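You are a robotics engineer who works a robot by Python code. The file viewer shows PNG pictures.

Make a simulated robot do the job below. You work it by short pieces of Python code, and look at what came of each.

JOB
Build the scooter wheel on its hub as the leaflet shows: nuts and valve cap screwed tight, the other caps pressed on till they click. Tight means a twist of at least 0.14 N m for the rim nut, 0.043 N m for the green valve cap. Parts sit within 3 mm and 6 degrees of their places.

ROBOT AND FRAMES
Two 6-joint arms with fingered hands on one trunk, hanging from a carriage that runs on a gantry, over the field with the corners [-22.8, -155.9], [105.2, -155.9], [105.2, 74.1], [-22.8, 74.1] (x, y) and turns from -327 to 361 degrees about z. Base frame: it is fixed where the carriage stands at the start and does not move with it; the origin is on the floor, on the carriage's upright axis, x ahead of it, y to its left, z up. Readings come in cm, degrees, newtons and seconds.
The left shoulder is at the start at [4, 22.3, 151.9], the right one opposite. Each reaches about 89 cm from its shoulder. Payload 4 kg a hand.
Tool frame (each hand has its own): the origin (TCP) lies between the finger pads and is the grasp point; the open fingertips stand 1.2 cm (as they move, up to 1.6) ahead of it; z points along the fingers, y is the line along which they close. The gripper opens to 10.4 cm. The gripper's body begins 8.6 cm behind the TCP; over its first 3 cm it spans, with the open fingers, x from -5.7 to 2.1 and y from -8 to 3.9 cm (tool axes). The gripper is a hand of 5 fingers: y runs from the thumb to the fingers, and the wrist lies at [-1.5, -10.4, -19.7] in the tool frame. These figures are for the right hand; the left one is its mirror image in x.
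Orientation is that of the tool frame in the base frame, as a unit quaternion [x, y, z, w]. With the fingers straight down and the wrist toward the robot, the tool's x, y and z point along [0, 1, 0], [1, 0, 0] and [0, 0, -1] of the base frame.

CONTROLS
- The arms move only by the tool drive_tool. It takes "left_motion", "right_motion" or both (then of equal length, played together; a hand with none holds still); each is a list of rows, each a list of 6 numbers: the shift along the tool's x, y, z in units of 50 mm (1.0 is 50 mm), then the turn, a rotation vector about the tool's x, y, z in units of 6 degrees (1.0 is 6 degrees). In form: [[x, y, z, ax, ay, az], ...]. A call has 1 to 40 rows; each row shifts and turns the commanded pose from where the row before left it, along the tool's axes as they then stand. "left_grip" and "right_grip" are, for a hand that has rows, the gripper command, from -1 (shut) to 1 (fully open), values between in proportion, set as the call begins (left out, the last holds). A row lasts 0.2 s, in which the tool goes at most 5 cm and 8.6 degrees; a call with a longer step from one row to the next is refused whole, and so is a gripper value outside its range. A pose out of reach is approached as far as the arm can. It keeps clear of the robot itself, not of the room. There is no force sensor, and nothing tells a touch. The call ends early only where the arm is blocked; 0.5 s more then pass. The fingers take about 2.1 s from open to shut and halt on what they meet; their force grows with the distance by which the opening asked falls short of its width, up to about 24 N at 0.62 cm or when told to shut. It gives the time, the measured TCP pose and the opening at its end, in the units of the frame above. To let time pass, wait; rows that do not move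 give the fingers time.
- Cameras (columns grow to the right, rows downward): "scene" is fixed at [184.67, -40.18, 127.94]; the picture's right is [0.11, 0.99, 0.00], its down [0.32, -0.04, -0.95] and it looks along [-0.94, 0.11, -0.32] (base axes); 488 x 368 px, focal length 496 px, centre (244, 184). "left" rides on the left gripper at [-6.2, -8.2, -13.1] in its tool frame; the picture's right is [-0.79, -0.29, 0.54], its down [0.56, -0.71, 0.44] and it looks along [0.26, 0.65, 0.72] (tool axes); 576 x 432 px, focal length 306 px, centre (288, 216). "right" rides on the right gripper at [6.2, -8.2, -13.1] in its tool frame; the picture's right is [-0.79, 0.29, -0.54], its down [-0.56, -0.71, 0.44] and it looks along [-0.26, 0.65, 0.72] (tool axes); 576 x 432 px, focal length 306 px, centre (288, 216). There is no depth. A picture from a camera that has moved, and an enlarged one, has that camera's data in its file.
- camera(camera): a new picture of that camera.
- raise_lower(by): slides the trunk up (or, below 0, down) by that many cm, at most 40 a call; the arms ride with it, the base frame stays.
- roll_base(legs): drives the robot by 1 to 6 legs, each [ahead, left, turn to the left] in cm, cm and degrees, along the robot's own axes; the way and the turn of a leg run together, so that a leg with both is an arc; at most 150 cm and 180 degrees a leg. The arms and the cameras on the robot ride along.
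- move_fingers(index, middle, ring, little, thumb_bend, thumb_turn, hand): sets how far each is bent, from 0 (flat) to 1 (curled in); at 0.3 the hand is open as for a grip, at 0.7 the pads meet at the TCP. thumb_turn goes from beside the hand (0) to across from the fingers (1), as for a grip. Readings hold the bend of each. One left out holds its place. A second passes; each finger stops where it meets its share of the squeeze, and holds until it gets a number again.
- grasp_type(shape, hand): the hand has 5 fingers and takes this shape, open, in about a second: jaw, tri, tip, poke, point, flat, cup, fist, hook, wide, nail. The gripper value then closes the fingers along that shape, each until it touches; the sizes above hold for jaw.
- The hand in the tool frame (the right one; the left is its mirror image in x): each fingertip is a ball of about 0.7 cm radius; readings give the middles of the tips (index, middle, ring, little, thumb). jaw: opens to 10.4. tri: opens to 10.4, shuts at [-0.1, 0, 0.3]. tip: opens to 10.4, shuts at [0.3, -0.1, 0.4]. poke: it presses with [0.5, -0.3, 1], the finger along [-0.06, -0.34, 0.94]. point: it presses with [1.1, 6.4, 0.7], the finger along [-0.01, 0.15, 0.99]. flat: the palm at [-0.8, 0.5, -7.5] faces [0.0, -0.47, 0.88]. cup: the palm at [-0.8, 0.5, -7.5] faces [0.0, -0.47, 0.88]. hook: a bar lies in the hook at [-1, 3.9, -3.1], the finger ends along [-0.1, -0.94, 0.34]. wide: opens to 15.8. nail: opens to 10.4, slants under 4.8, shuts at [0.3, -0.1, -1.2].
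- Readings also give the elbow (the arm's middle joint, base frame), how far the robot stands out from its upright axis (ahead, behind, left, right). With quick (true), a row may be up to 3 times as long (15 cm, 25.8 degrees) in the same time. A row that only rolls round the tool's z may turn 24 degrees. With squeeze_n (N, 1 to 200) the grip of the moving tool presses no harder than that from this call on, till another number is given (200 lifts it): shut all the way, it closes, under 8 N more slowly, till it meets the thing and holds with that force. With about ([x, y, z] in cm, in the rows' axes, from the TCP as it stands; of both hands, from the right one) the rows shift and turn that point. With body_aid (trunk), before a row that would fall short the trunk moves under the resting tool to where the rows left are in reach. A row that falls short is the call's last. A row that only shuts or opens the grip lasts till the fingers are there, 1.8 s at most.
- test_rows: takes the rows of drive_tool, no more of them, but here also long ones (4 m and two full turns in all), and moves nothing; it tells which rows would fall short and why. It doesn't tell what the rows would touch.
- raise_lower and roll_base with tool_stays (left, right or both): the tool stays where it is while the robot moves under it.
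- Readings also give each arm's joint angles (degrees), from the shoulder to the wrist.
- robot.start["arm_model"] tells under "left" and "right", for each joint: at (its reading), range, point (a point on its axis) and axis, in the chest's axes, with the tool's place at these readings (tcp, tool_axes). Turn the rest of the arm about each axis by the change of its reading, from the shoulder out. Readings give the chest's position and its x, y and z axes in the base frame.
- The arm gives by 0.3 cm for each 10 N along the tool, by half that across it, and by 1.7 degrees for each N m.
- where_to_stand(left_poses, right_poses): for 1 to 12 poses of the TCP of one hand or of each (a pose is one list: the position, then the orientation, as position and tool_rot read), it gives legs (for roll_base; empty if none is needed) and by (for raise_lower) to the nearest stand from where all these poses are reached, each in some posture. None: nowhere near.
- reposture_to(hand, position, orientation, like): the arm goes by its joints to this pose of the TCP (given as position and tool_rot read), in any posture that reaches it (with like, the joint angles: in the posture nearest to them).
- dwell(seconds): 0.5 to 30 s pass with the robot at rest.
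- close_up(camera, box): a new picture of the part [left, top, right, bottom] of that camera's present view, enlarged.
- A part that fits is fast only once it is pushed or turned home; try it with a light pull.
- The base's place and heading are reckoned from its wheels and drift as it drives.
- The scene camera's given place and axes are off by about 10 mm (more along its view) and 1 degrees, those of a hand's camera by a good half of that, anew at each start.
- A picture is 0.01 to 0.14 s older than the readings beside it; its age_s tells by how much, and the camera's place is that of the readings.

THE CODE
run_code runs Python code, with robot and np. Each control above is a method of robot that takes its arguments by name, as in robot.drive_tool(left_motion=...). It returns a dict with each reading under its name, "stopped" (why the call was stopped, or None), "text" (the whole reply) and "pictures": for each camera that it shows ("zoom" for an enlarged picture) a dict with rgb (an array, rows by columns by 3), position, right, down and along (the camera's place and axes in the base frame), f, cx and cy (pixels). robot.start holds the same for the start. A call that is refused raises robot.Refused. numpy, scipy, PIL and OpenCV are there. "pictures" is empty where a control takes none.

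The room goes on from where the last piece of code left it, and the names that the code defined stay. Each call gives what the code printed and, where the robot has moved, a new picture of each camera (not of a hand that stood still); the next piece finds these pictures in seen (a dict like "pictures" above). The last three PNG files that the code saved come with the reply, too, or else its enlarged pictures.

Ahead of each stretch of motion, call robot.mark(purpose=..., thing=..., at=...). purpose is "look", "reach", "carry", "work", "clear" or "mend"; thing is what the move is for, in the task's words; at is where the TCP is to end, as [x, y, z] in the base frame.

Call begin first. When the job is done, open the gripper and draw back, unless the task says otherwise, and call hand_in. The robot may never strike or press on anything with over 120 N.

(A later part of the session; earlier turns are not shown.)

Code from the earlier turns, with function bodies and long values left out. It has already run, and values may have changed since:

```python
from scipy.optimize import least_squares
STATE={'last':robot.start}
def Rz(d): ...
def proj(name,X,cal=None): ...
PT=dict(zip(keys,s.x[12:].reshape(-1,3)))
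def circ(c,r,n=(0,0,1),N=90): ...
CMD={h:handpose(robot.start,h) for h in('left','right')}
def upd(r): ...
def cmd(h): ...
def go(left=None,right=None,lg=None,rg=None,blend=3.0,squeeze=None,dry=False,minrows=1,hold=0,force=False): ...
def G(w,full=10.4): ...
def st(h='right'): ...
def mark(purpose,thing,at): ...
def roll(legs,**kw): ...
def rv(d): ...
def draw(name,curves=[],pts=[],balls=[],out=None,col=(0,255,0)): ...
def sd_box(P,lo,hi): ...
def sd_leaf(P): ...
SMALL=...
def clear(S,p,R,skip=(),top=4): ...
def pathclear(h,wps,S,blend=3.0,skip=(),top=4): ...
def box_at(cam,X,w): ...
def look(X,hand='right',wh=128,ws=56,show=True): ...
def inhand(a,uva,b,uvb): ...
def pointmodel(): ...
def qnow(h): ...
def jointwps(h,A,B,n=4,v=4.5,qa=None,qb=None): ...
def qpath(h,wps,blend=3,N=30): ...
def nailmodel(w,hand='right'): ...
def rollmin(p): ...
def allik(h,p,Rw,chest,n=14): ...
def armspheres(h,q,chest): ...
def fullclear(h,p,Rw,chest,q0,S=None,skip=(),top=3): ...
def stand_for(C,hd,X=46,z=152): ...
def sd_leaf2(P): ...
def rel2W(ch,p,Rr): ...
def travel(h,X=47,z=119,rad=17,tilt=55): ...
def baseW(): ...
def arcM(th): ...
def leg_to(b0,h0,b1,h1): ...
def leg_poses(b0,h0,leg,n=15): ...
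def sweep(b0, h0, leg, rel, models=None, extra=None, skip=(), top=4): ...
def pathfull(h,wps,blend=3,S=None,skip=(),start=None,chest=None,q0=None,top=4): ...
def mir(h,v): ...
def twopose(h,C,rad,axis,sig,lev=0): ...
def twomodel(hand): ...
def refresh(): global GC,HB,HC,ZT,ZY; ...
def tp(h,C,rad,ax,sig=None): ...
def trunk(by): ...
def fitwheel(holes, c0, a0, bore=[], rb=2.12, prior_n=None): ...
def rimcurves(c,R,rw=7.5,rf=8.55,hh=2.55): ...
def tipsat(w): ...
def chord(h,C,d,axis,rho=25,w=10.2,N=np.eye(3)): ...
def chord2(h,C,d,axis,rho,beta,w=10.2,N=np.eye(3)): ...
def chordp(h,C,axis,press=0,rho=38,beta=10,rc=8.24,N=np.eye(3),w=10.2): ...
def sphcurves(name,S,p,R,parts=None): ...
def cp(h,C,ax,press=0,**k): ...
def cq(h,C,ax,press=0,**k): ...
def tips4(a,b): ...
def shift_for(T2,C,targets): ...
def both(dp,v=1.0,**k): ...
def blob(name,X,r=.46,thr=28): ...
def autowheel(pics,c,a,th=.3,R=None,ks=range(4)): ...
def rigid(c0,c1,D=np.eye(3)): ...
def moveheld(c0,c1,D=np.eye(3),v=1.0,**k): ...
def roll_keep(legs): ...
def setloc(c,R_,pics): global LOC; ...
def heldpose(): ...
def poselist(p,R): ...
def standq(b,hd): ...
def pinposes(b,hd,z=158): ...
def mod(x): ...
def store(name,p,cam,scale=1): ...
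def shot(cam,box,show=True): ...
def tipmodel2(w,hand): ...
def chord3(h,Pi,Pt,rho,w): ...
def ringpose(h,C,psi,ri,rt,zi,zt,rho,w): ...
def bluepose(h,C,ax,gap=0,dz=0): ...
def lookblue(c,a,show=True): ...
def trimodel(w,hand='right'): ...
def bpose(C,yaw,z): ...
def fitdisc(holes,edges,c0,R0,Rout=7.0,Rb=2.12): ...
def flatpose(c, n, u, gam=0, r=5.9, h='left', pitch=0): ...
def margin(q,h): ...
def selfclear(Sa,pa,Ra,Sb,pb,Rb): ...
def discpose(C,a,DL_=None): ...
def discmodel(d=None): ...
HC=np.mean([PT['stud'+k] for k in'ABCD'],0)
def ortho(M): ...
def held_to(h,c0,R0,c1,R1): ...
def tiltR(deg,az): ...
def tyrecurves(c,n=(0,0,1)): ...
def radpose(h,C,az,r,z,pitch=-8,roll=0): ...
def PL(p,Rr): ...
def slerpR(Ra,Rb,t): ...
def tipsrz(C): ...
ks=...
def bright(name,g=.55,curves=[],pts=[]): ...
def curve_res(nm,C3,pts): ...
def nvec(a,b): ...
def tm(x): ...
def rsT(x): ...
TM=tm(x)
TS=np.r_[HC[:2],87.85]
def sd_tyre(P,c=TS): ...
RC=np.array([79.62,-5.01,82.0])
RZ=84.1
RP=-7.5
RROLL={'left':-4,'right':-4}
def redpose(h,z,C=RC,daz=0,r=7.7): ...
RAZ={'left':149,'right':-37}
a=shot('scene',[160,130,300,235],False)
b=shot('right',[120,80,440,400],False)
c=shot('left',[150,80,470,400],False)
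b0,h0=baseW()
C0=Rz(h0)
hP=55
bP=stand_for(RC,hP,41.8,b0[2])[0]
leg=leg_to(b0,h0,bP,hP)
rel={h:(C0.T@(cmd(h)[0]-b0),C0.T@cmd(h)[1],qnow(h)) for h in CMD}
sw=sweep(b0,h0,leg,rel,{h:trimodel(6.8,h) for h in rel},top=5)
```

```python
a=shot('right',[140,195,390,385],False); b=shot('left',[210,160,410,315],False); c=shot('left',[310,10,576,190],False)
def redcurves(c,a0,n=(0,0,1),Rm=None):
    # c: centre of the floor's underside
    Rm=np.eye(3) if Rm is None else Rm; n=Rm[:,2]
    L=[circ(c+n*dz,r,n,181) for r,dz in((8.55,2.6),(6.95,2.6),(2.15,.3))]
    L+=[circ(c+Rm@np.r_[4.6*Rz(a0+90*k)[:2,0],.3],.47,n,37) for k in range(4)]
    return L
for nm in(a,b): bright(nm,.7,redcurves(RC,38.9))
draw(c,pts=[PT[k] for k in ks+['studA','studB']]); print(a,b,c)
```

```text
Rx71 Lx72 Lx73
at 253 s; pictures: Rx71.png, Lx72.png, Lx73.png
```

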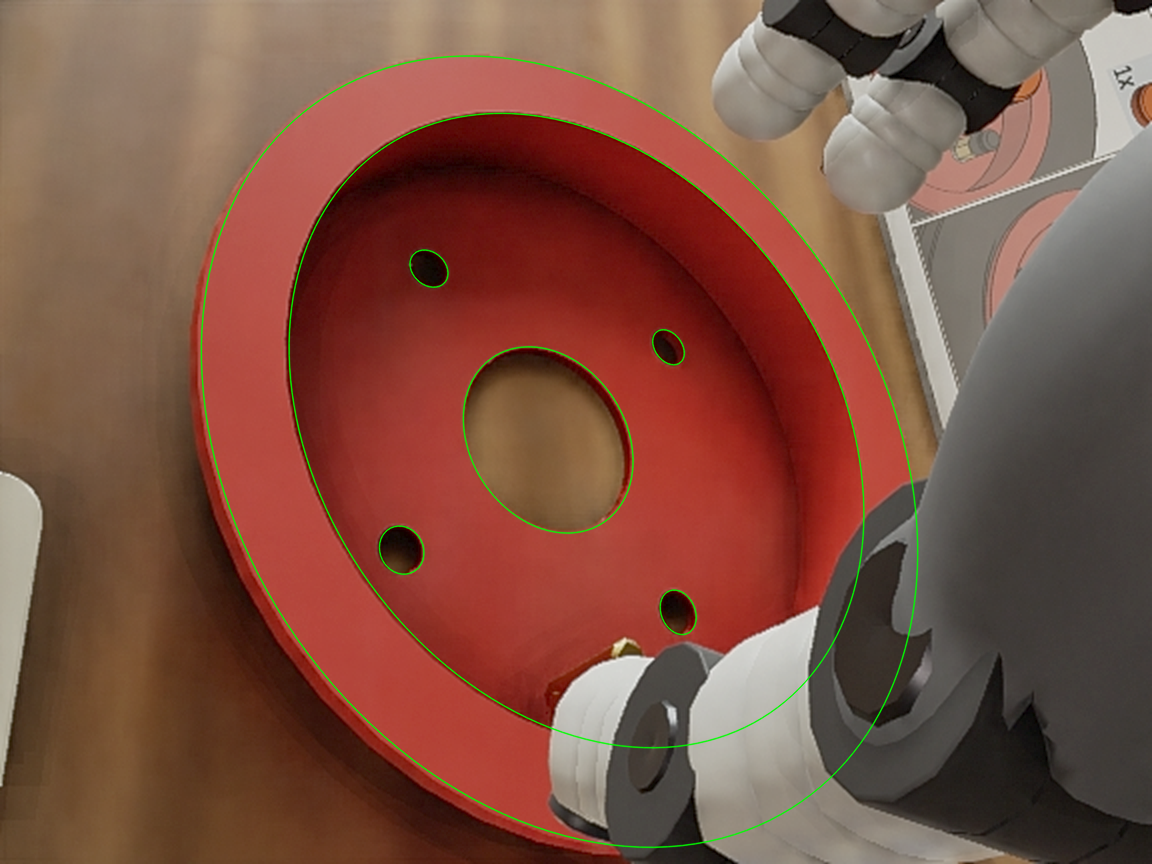

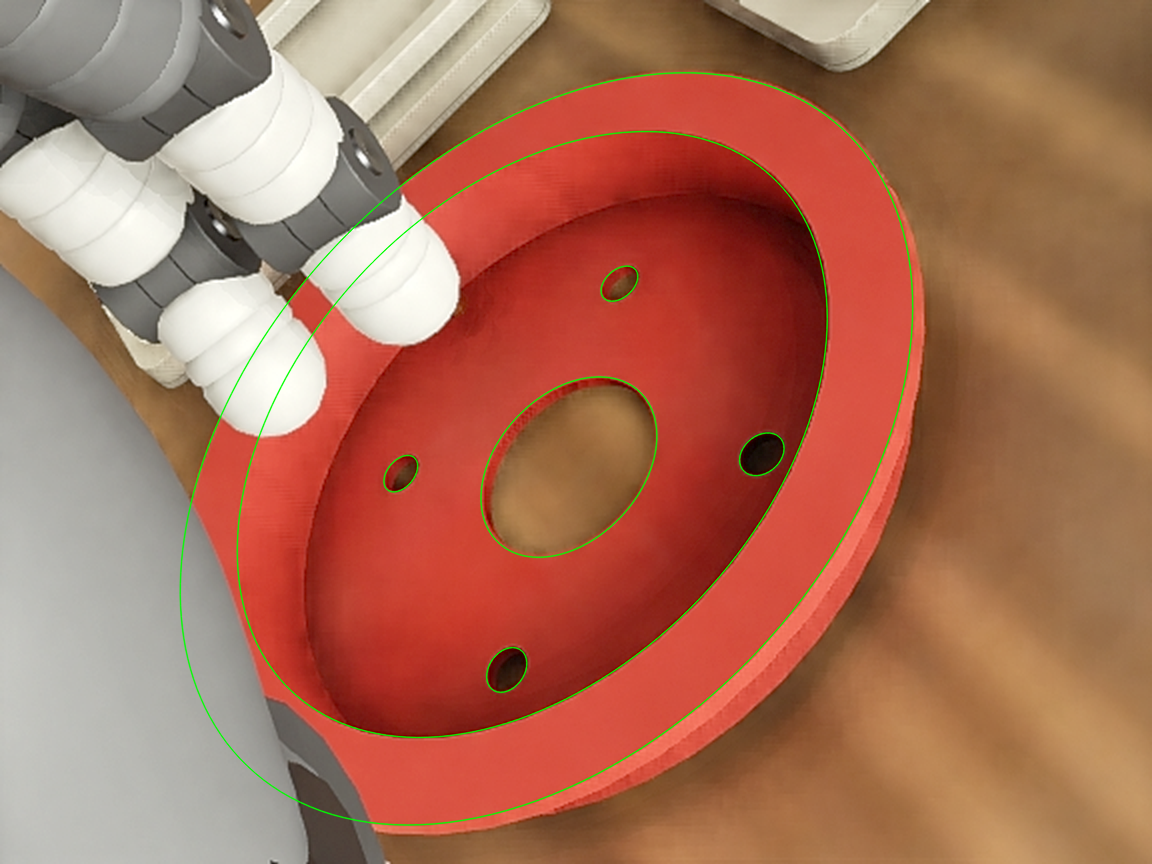

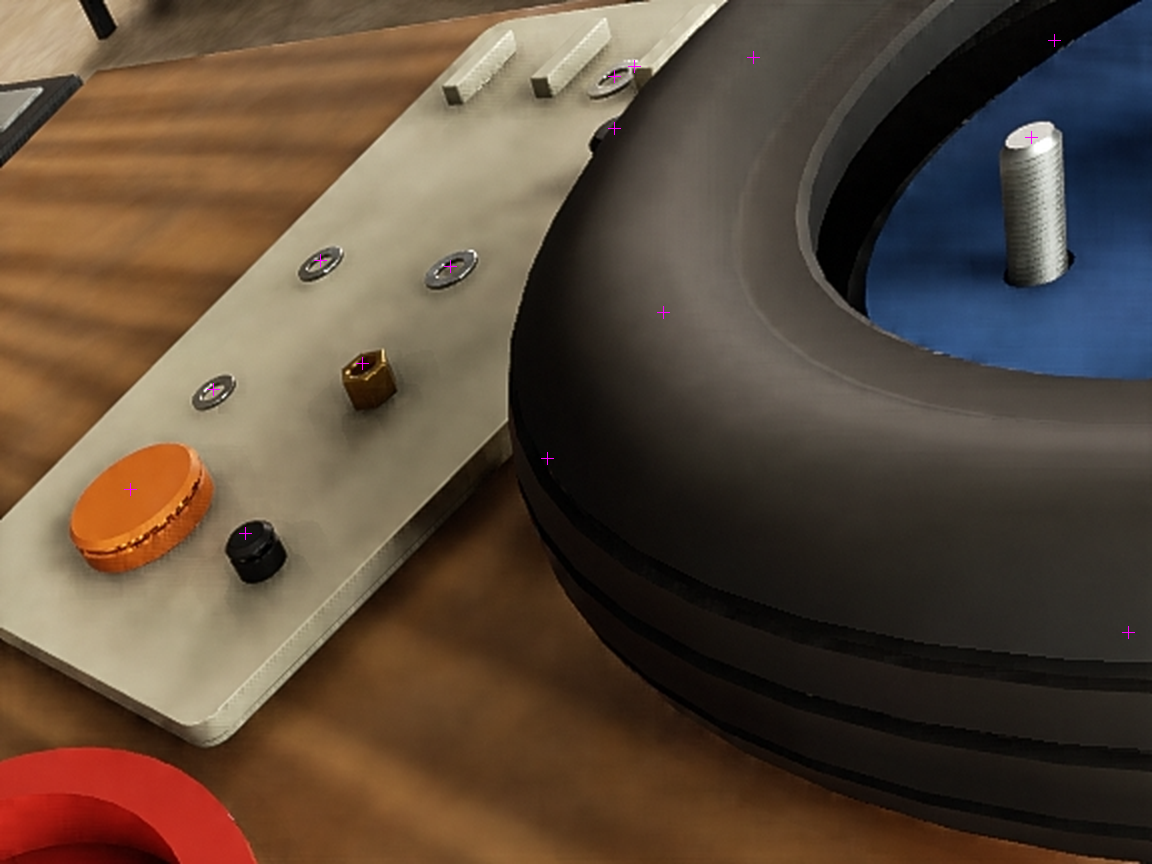

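```python
RZ=84.07
WW={}
for h in RAZ:
    p,Rr=redpose(h,RZ); WW[h]=[(p+[0,0,5.0],Rr,3),(p+[0,0,2.0],Rr,1.6),(p,Rr,1.0)]
    pathfull(h,WW[h],[2.5,1,1],trimodel(3.2,h),skip=('red',),top=4)
go(left=WW['left'],right=WW['right'],blend=[2.5,1,1],lg=G(3.1),rg=G(3.1))
tipsrz(RC)
a=shot('right',[190,130,430,400],False); b=shot('left',[160,130,400,400],False); c=shot('scene',[295,170,400,250],False)
for nm in(a,b,c): bright(nm,.7,redcurves(RC,38.9))
```

```text
left rows 8 ikerr 0 qmin [  -8.   -6.   51.   40.  -78. -105.] qmax [ 15.  -2.  99.  44. -64. -77.] [(1.05, 'thumb', 'table'), (1.56, 'index', 'table'), (1.7, 'middle', 'table'), (2.81, 'wrist', 'leaflet')]
right rows 8 ikerr 0 qmin [  11.   -8.   47.   38.  -95. -107.] qmax [ 17.  -6.  73.  43. -64. -98.] [(0.72, 'middle', 'valve'), (1.05, 'thumb', 'table'), (1.56, 'index', 'table'), (2.66, 'index', 'valve')]
left w  [[5.55, 2.21], [5.69, 2.38], [10.15, 1.81]] err [-0.08  0.02  0.02]
right w  [[5.73, 2.07], [5.83, 2.14], [10.13, 1.65]] err [ 0.23 -0.05 -0.19]
at 255 s; pictures: scene, right, left, Rx74.png, Lx75.png, Sx76.png
```

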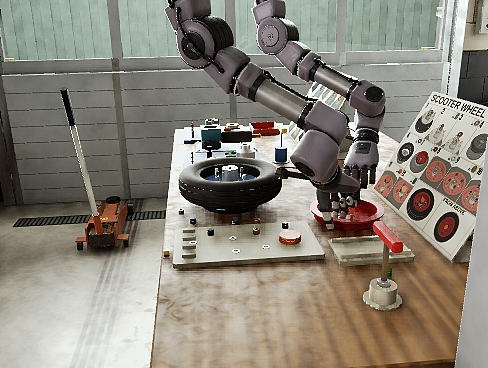

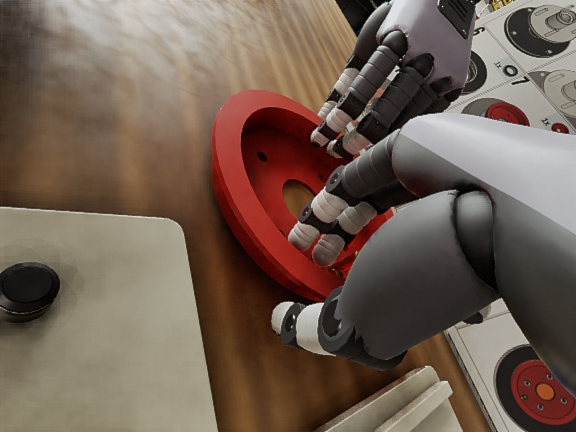

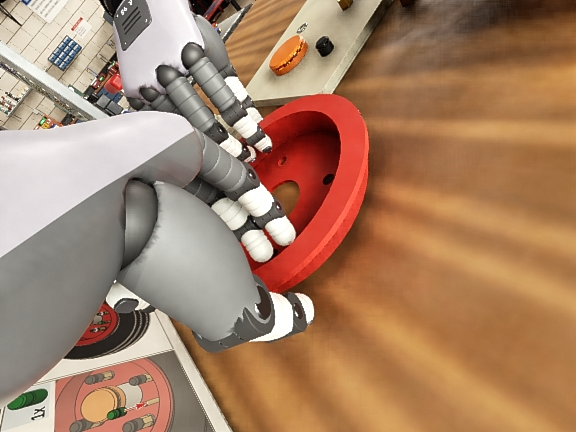

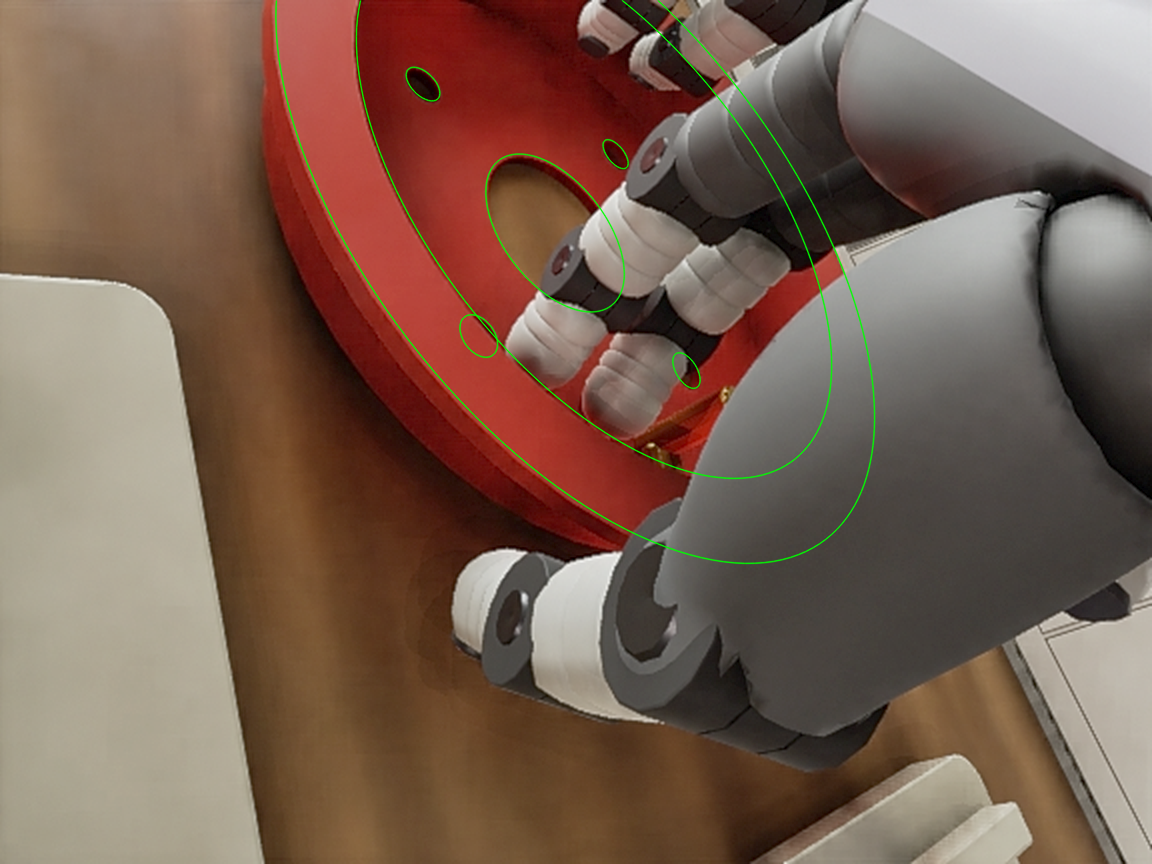

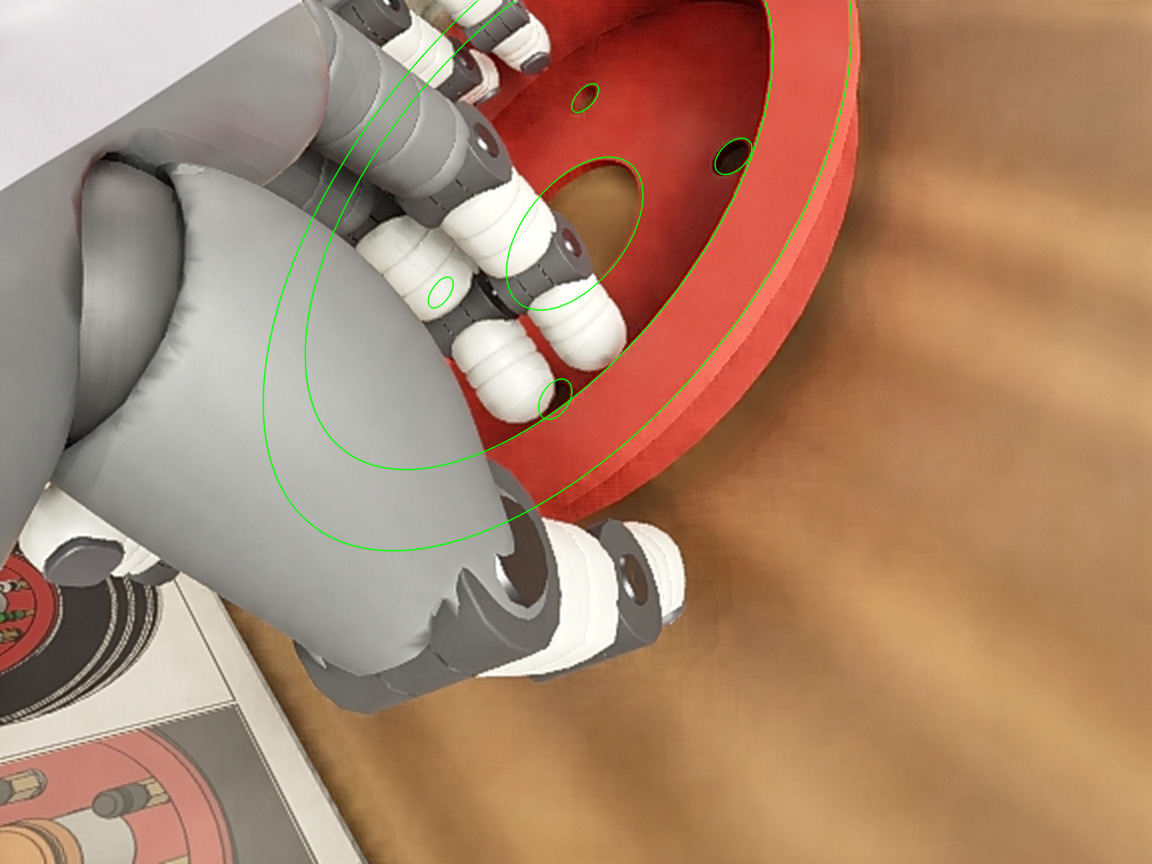

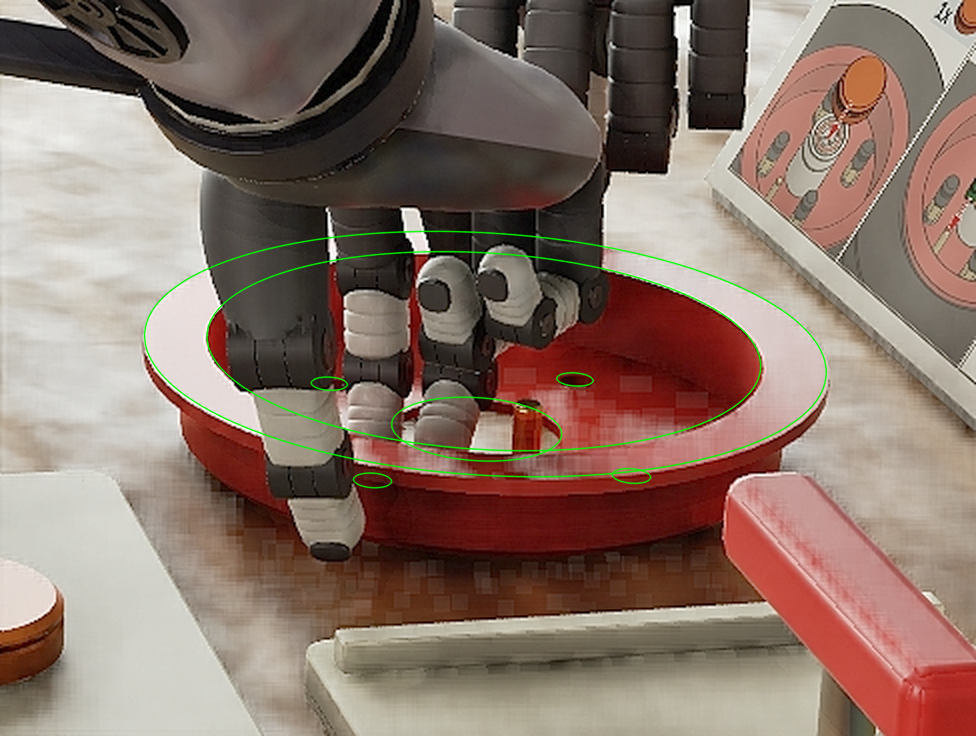

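```python
go(right=[(cmd('right')[0]+[-.1,0,.12],None,.3)],left=[(cmd('left')[0],None,.3)],lg=-1,rg=-1,squeeze=15,minrows=2,hold=4)
tipsrz(RC); st('left'); st('right')
mark('carry','red rim',redpose('right',92.0,HC,-84)[0])
both([0,0,2.0],.8)
cR=RC+[0,0,2.0]; tipsrz(cR)
a=shot('right',[190,80,430,300],False); b=shot('left',[160,80,400,300],False); c=shot('scene',[295,160,400,240],False)
for nm in(a,b,c): bright(nm,.7,redcurves(cR,38.9))
```

```text
left w  [[6.53, 2.28], [6.46, 2.39], [8.96, 2.19]] err [-0.06 -0.12  0.15]
right w  [[6.52, 2.11], [6.53, 2.29], [8.9, 2.03]] err [ 0.08  0.02 -0.15]
left t 257.1 pos [72.91 -1.16 84.57] err [-0.06 -0.12  0.15] roterr [-0.16 -0.27  0.3 ] w 1.08 bend [0.66, 0.66, 1.0, 1.0, 0.65, 1.0] 
  tips [[-0.58, 1.19, 0.41], [0.96, 1.3, 0.42], [2.72, -0.49, -6.43], [4.27, -0.91, -6.86], [0.0, -1.27, 0.2]] q [14.2, -5.4, 0.0, 51.6, 43.9, -64.7, -105.0]
right t 257.1 pos [85.77 -9.67 84.39] err [ 0.08  0.02 -0.15] roterr [ 0.2   0.12 -0.15] w 1.24 bend [0.67, 0.66, 1.0, 1.0, 0.65, 1.0] 
  tips [[0.73, 1.18, 0.39], [-1.01, 1.24, 0.34], [-2.69, -0.62, -6.41], [-4.21, -0.77, -6.84], [0.01, -1.22, 0.19]] q [16.3, -6.3, 0.0, 48.3, 43.3, -64.8, -106.7]
left w  [[6.58, 2.19], [6.53, 2.33], [9.03, 2.14]] err [-0.07 -0.01  0.09]
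right w  [[6.43, 2.27], [6.45, 2.29], [8.81, 2.04]] err [ 0.01  0.07 -0.14]
at 258 s; pictures: scene, right, left, Rx77.png, Lx78.png, Sx79.png
```

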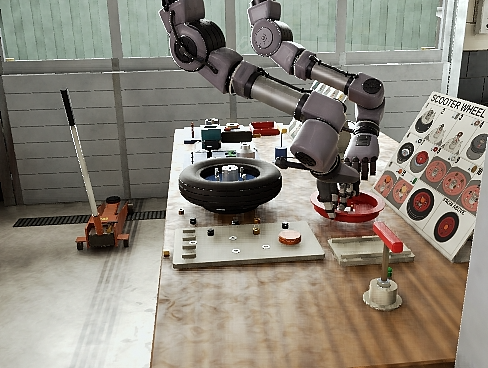

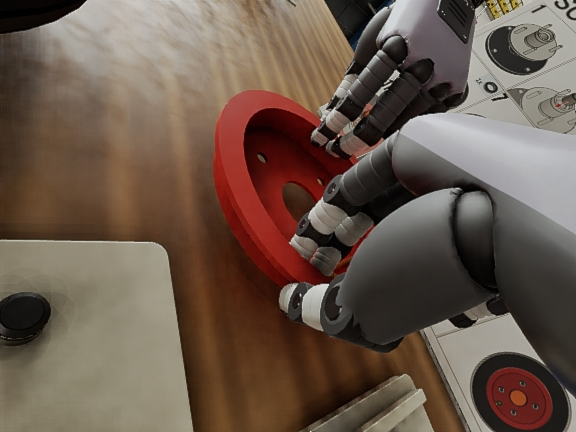

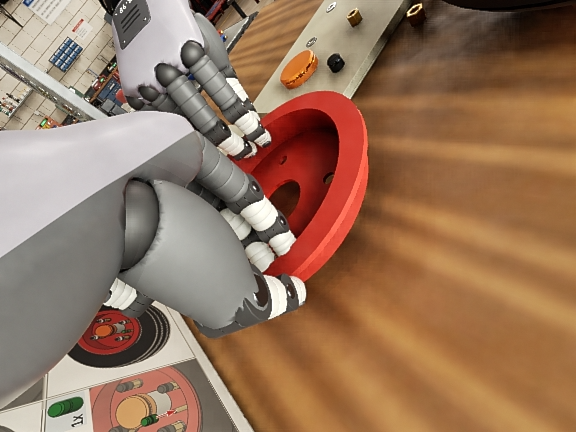

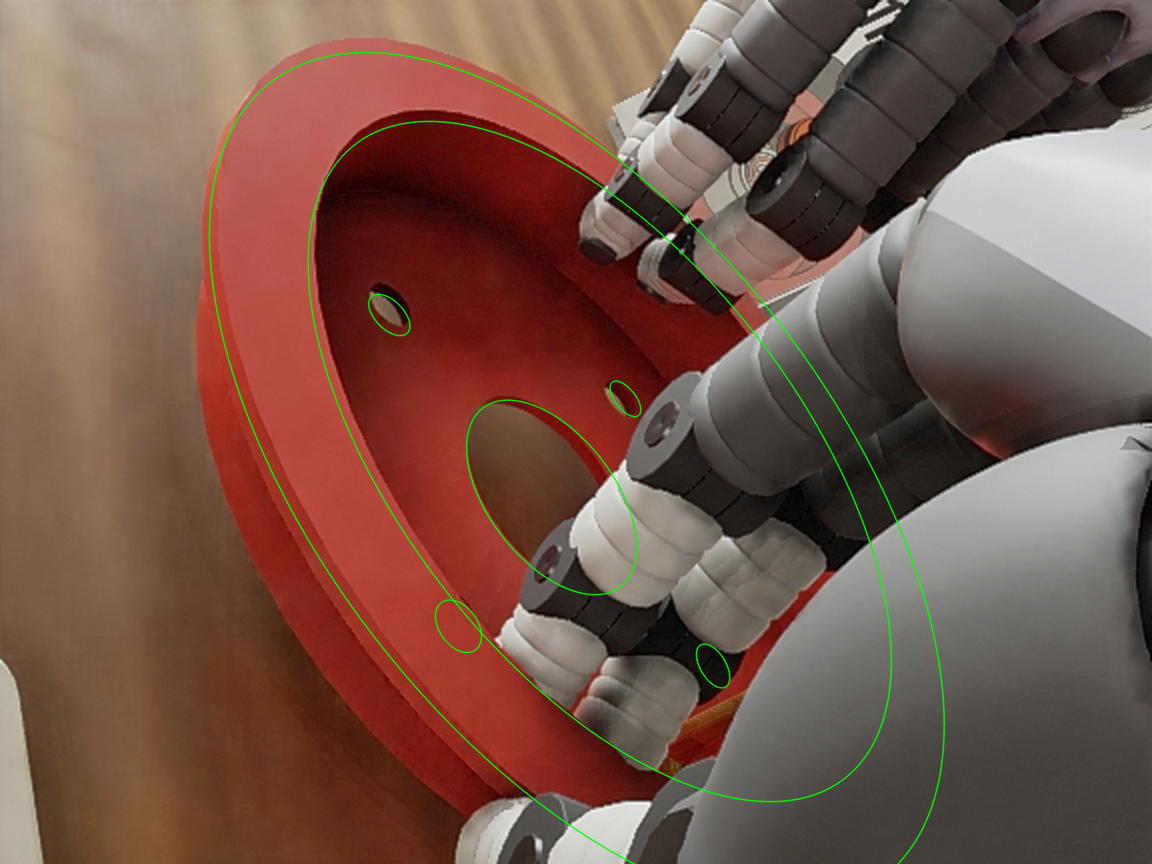

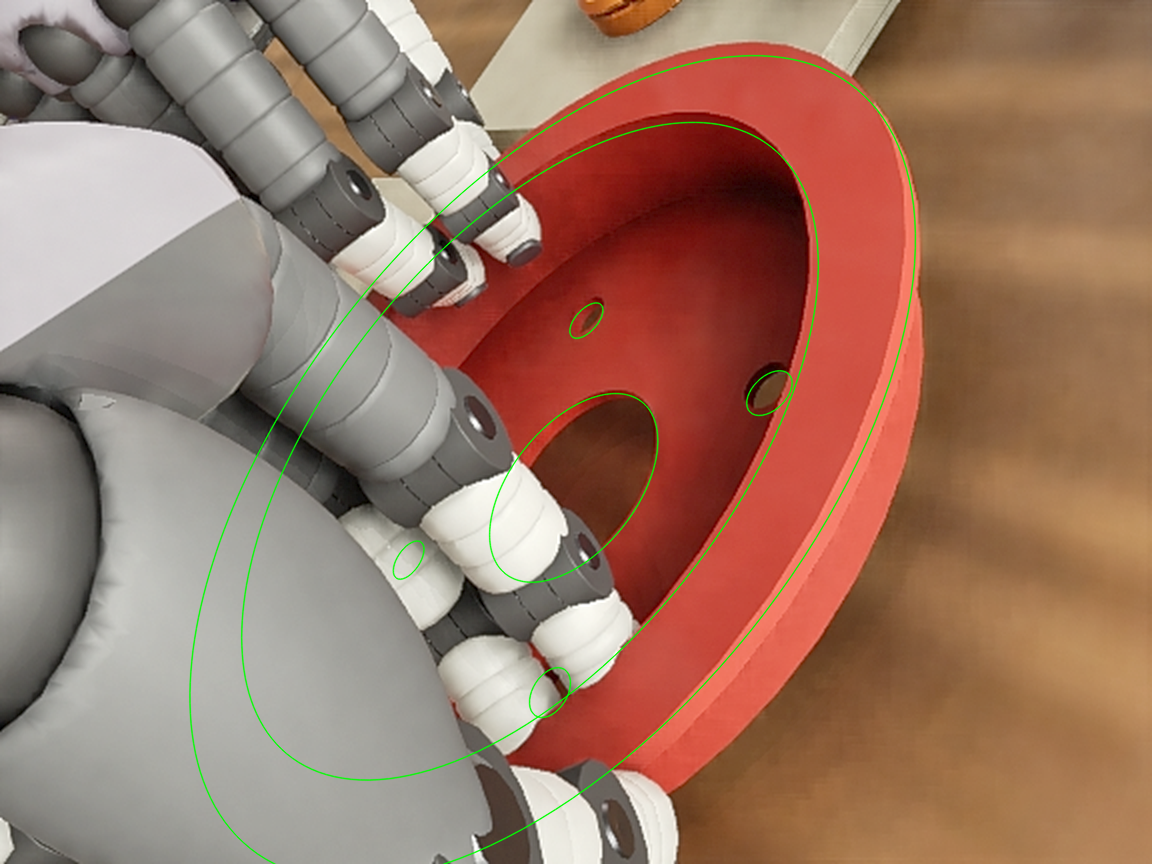

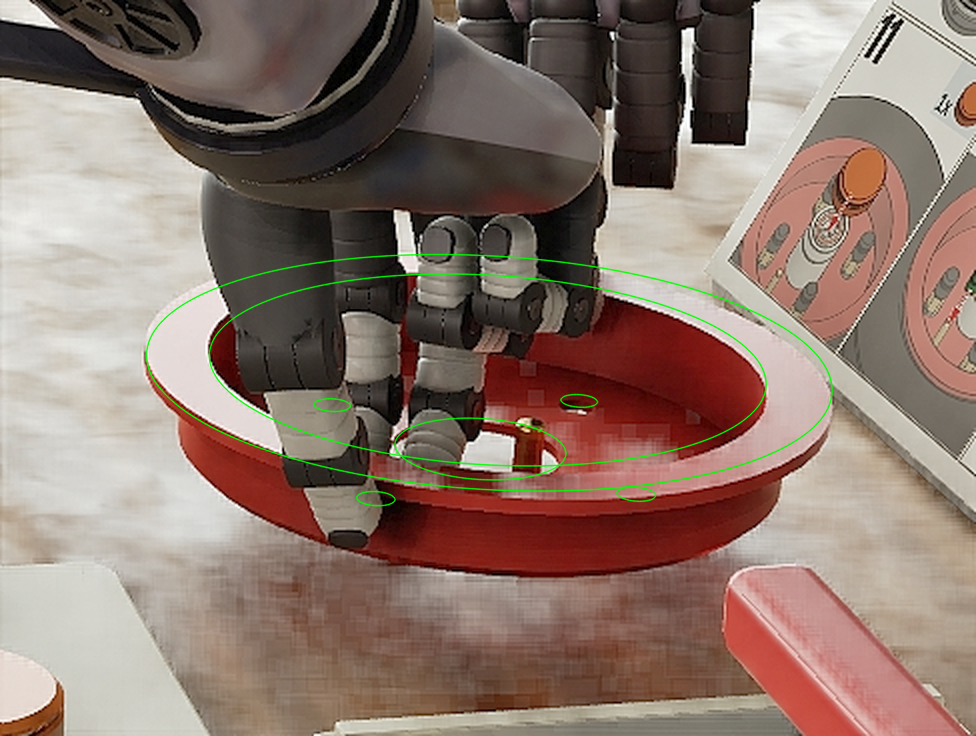

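```python
b0,h0=baseW(); C0=Rz(h0); c1=RC+[0,0,11.0]
relc=C0.T@(c1-b0); hH=h0-83.9; bH=np.r_[HC[:2]-(Rz(hH)@relc)[:2],b0[2]]; leg=leg_to(b0,h0,bH,hH); print(relc,bH,hH,leg)
Wp=rigid(cR,c1); rel={}
for h in Wp:
    Q=pathfull(h,[(*Wp[h],2.5)],S=trimodel(1.5,h),skip=('red','valve')); rel[h]=(C0.T@(Wp[h][0]-b0),C0.T@Wp[h][1],Q[-1])
ring=np.array([np.r_[relc+r_*Rz(a)[:,0]+[0,0,dz],.3] for a in range(0,360,10) for r_,dz in((7.3,0),(4,0),(2.3,0),(8.4,2.3))])
sw=sweep(b0,h0,leg,rel,{h:trimodel(1.5,h) for h in rel},{'rim':ring},skip=('red','valve'),top=6); print(sw)
print([p[0][:2].round(0).tolist() for p in leg_poses(b0,h0,leg,6)])
moveheld(cR,c1,v=2.0,dry=True)
```

```text
[ 42.13   0.44 -61.87] [ 28.69 -11.31 154.87] -28.944298626947358 [-21.9, 37.03, -83.9]
left rows 5 ikerr 0 qmin [   5.   -8.   60.   36.  -83. -101.] qmax [ 12.  -6.  85.  41. -69. -89.] [(3.29, 'wrist', 'leaflet'), (3.32, 'thumb', 'table'), (3.55, 'index', 'table'), (8.85, 'forearm', 'leaflet')]
right rows 5 ikerr 0 qmin [   6.   -9.   58.   35.  -84. -102.] qmax [ 13.  -7.  83.  40. -69. -91.] [(3.44, 'thumb', 'table'), (3.67, 'index', 'table'), (3.81, 'middle', 'table'), (8.29, 'thumb', 'tray')]
[(0.95, '', 'rim', 'post'), (1.3, '', 'rim', 'tyre'), (1.98, '', 'rim', 'studs'), (2.78, 'left', 'thumb', 'tyre'), (2.94, 'right', 'thumb', 'tyre'), (3.04, 'left', 'index', 'tyre')]
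[[56.0, -40.0], [47.0, -38.0], [40.0, -34.0], [34.0, -27.0], [30.0, -20.0], [29.0, -11.0]]
left 6 {'err': 0, 'jump': np.float64(5.8), 'margin': array([ 71.,  15.,  59., 123.,  32.,  72.]), 'q': array([  5.,  -8.,  85.,  36., -83., -89.])}
right 6 {'err': 0, 'jump': np.float64(6.0), 'margin': array([ 72.,  14.,  59., 124.,  31.,  71.]), 'q': array([  6.,  -9.,  83.,  35., -84., -91.])}
at 258 s; pictures: scene
```

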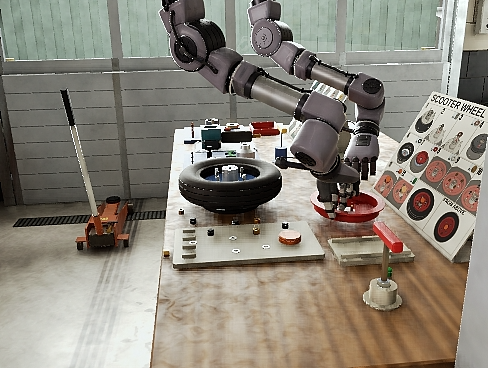

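```python
c1=RC+[0,0,11.4]; relc=C0.T@(c1-b0)
moveheld(cR,c1,v=2.0); tipsrz(c1)
a=shot('right',[190,80,430,300],False); bright(a,.7,redcurves(c1,38.9))
ok=all(STATE['last'][h+'_opening']>.8 for h in CMD) if 'left_opening' in STATE['last'] else True
print([k for k in STATE['last'] if 'open' in k])
r=roll_keep([leg]); b1,h1=baseW(); cR=b1+Rz(h1)@relc; aR=38.9+h1-h0; print(b1,h1,cR,aR); tipsrz(cR)
a=shot('right',[190,80,430,300],False); b=shot('left',[160,80,400,300],False)
for nm in(a,b): bright(nm,.7,redcurves(cR,aR))
print(a,b)
```

```text
left w  [[6.65, 2.04], [6.67, 2.13], [9.08, 1.98]] err [-0.13 -0.02 -0.07]
right w  [[6.42, 2.31], [6.41, 2.33], [8.8, 2.08]] err [-0.08 -0.02 -0.1 ]
[]
base [28.69, -11.24, -29.0] chest [28.84, -11.35, 154.86]
[ 28.79 -11.22 154.87] -28.96870241586531 [ 65.86 -31.24  93.4 ] -45.02440378891796
left w  [[6.79, 2.22], [6.79, 2.27], [9.18, 2.01]] err [-0.02  0.11  0.07]
right w  [[6.3, 2.31], [6.28, 2.33], [8.66, 2.08]] err [-0.03  0.09 -0.11]
Rx81 Lx82
at 264 s; pictures: scene, right, left, Rx80.png, Rx81.png, Lx82.png
```

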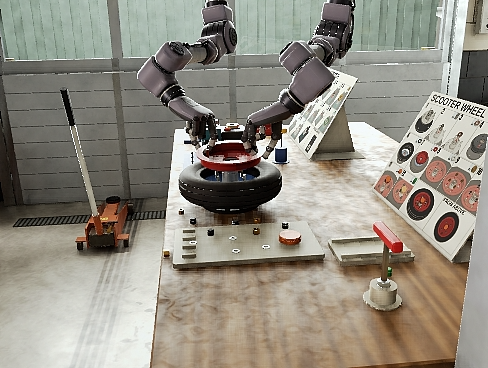

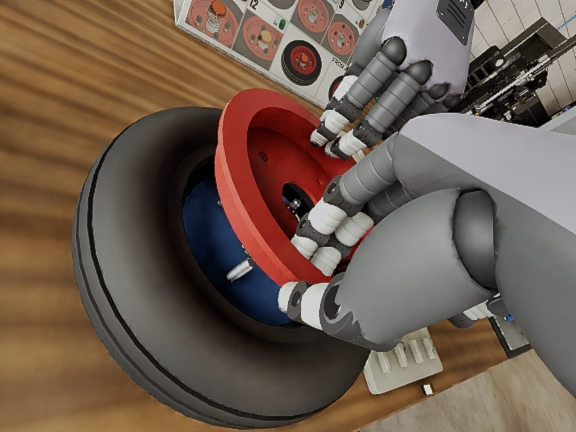

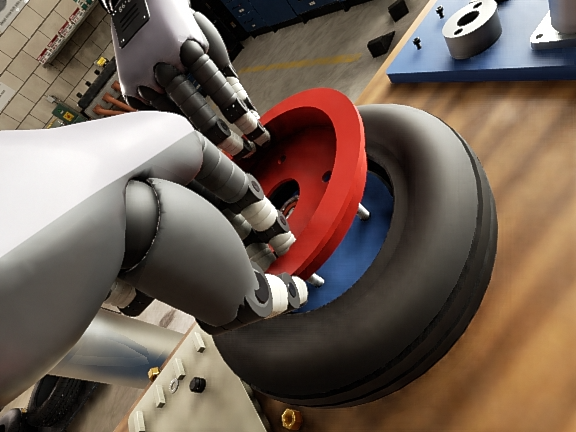

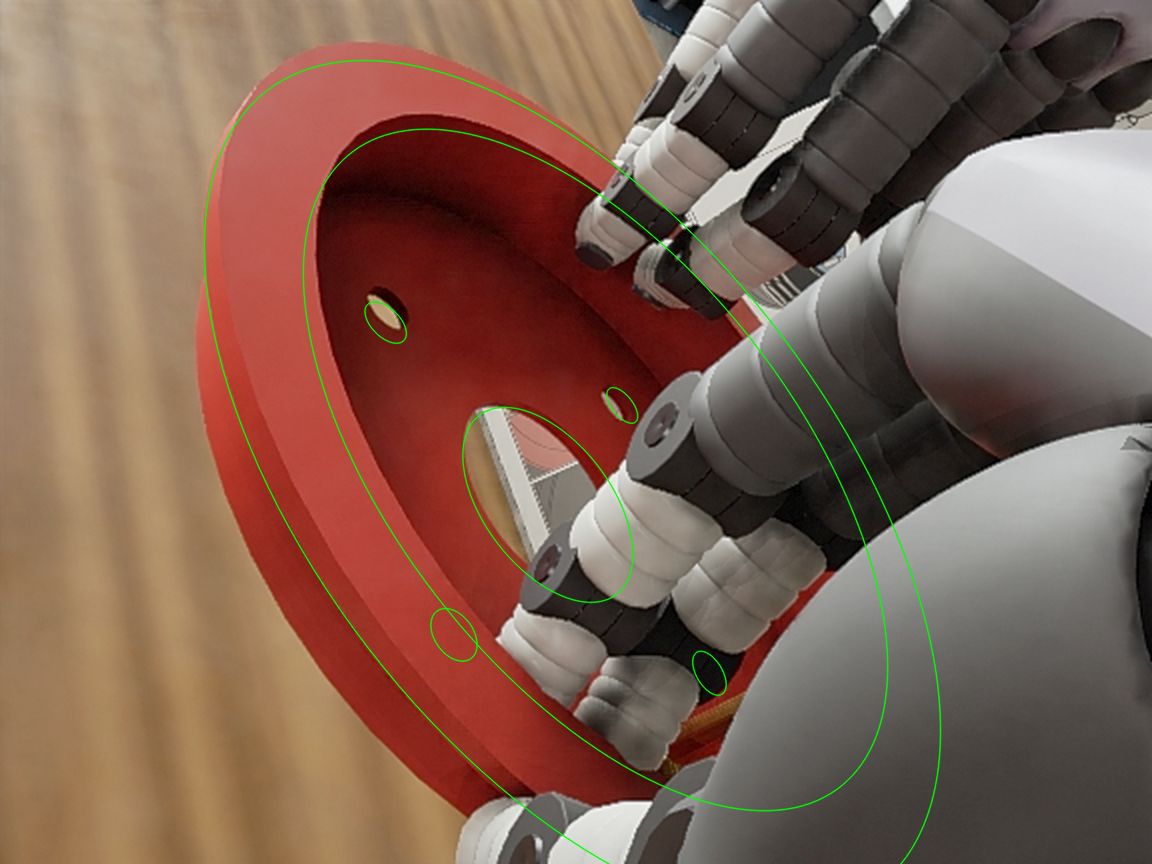

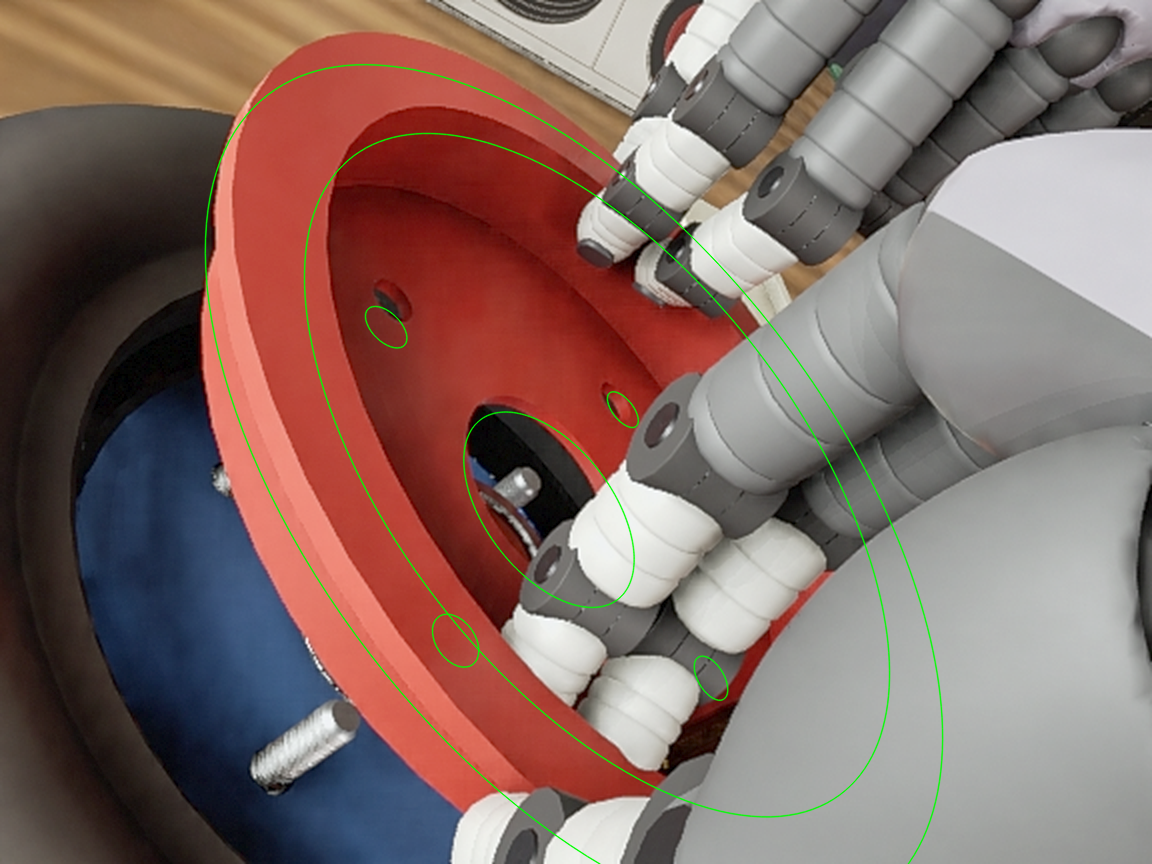

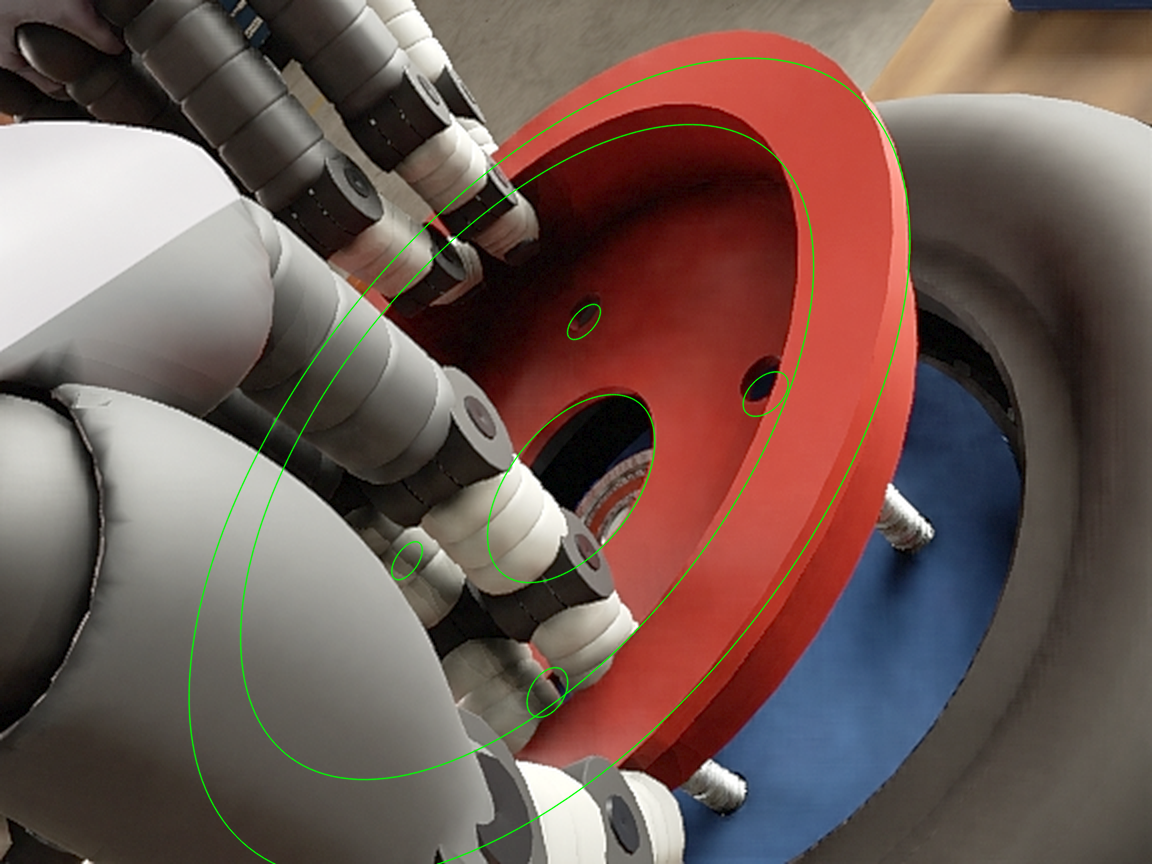

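```python
def fitred(obs,holes,c0,R0,verbose=True):
    FE={'O':(8.55,2.6),'I':(6.95,2.6),'B':(2.15,.3),'W':(7.5,.3)}
    def pose(x): return x[:3],rv(x[3:6])@R0
    def rs_(x):
        c,Rm=pose(x); n=Rm[:,2]; r=[]
        for nm,f,pts in obs: r+=curve_res(nm,circ(c+n*FE[f][1],FE[f][0],n,721),pts)
        for nm,k,u,v in holes: r+=list(1.5*(proj(nm,c+Rm@np.r_[4.6*Rz(90*k)[:2,0],.3])-[u,v]))
        return np.array(r)
    s=least_squares(rs_,np.r_[c0,0,0,0],loss='soft_l1',f_scale=2); c,Rm=pose(s.x)
    if verbose: print('c',c.round(2),'n',np.degrees(Rm[:2,2]).round(2),'a',round(np.degrees(np.arctan2(Rm[1,0],Rm[0,0])),2),'rms',np.sqrt(np.mean(s.fun**2)).round(2),'sd',(2*np.sqrt(np.diag(np.linalg.inv(s.jac.T@s.jac)))).round(2),s.fun.round())
    return c,Rm
ob=[('Rx81','O',[(370,32),(290,55),(233,190),(240,280),(268,370),(310,470),(370,580),(440,680),(520,772),(480,62),(560,117)]),
('Rx81','I',[(430,106),(360,133),(330,200),(335,310),(375,430),(440,540),(500,620),(520,128),(590,180)]),
('Lx82','O',[(740,31),(820,55),(892,220),(878,340),(835,470),(770,590),(700,690),(630,760),(650,52),(560,103)]),
('Lx82','I',[(680,104),(760,135),(797,220),(790,330),(750,450),(690,560),(640,625),(600,122),(530,165)])]
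ho=[('Rx81',2,393,300),('Rx81',1,617,403),('Lx82',2,763,379),('Lx82',3,587,311)]
cF,RF=fitred(ob,ho,cR,Rz(aR))
a=shot('left',[120,325,320,432],False); b=shot('right',[205,225,285,295],False); c=shot('scene',[175,125,285,205],False)
draw(a,pts=[PT[k] for k in ks+['rib3','rib4','nut4']]); draw(b,pts=[PT['studC'],PT['studB']]); bright(c,.8,redcurves(cF,0,Rm=RF)); print(a,b,c,STATE['last']['time'] if 'time' in STATE['last'] else '')
print({k:proj(a,PT[k]).round().tolist() for k in ks if 0<proj(a,PT[k])[0]<1152 and 0<proj(a,PT[k])[1]<864},proj(b,PT['studC']))
```

```text
c [ 65.7  -30.98  93.53] n [ 4.32 -1.3 ] a -45.87 rms 2.18 sd [0.02 0.02 0.02 0.14 0.2  0.05] [ 1.  2.  3.  3. -1. -2. -2. -0.  3.  1. -3.  1.  3.  3.  3.  2. -3. -5.  3. -3. -0. -4. -3. -1.  1.  1.  4.  1. -1. -3.  0. -1. -1. -1. -1. -0. -2.  2. -0.
  1. -1. -2. -1.  3.  1. -1. -2.]
Lx83 Rx84 Sx85 
{'nut2': [969.0, 793.0], 'cap2': [786.0, 565.0], 'cap3': [678.0, 101.0], 'cap4': [422.0, 594.0], 'washer2': [310.0, 600.0], 'rib1': [449.0, 401.0], 'rib2': [331.0, 561.0]} [647.15 479.27]
at 264 s; pictures: Lx83.png, Rx84.png, Sx85.png
```

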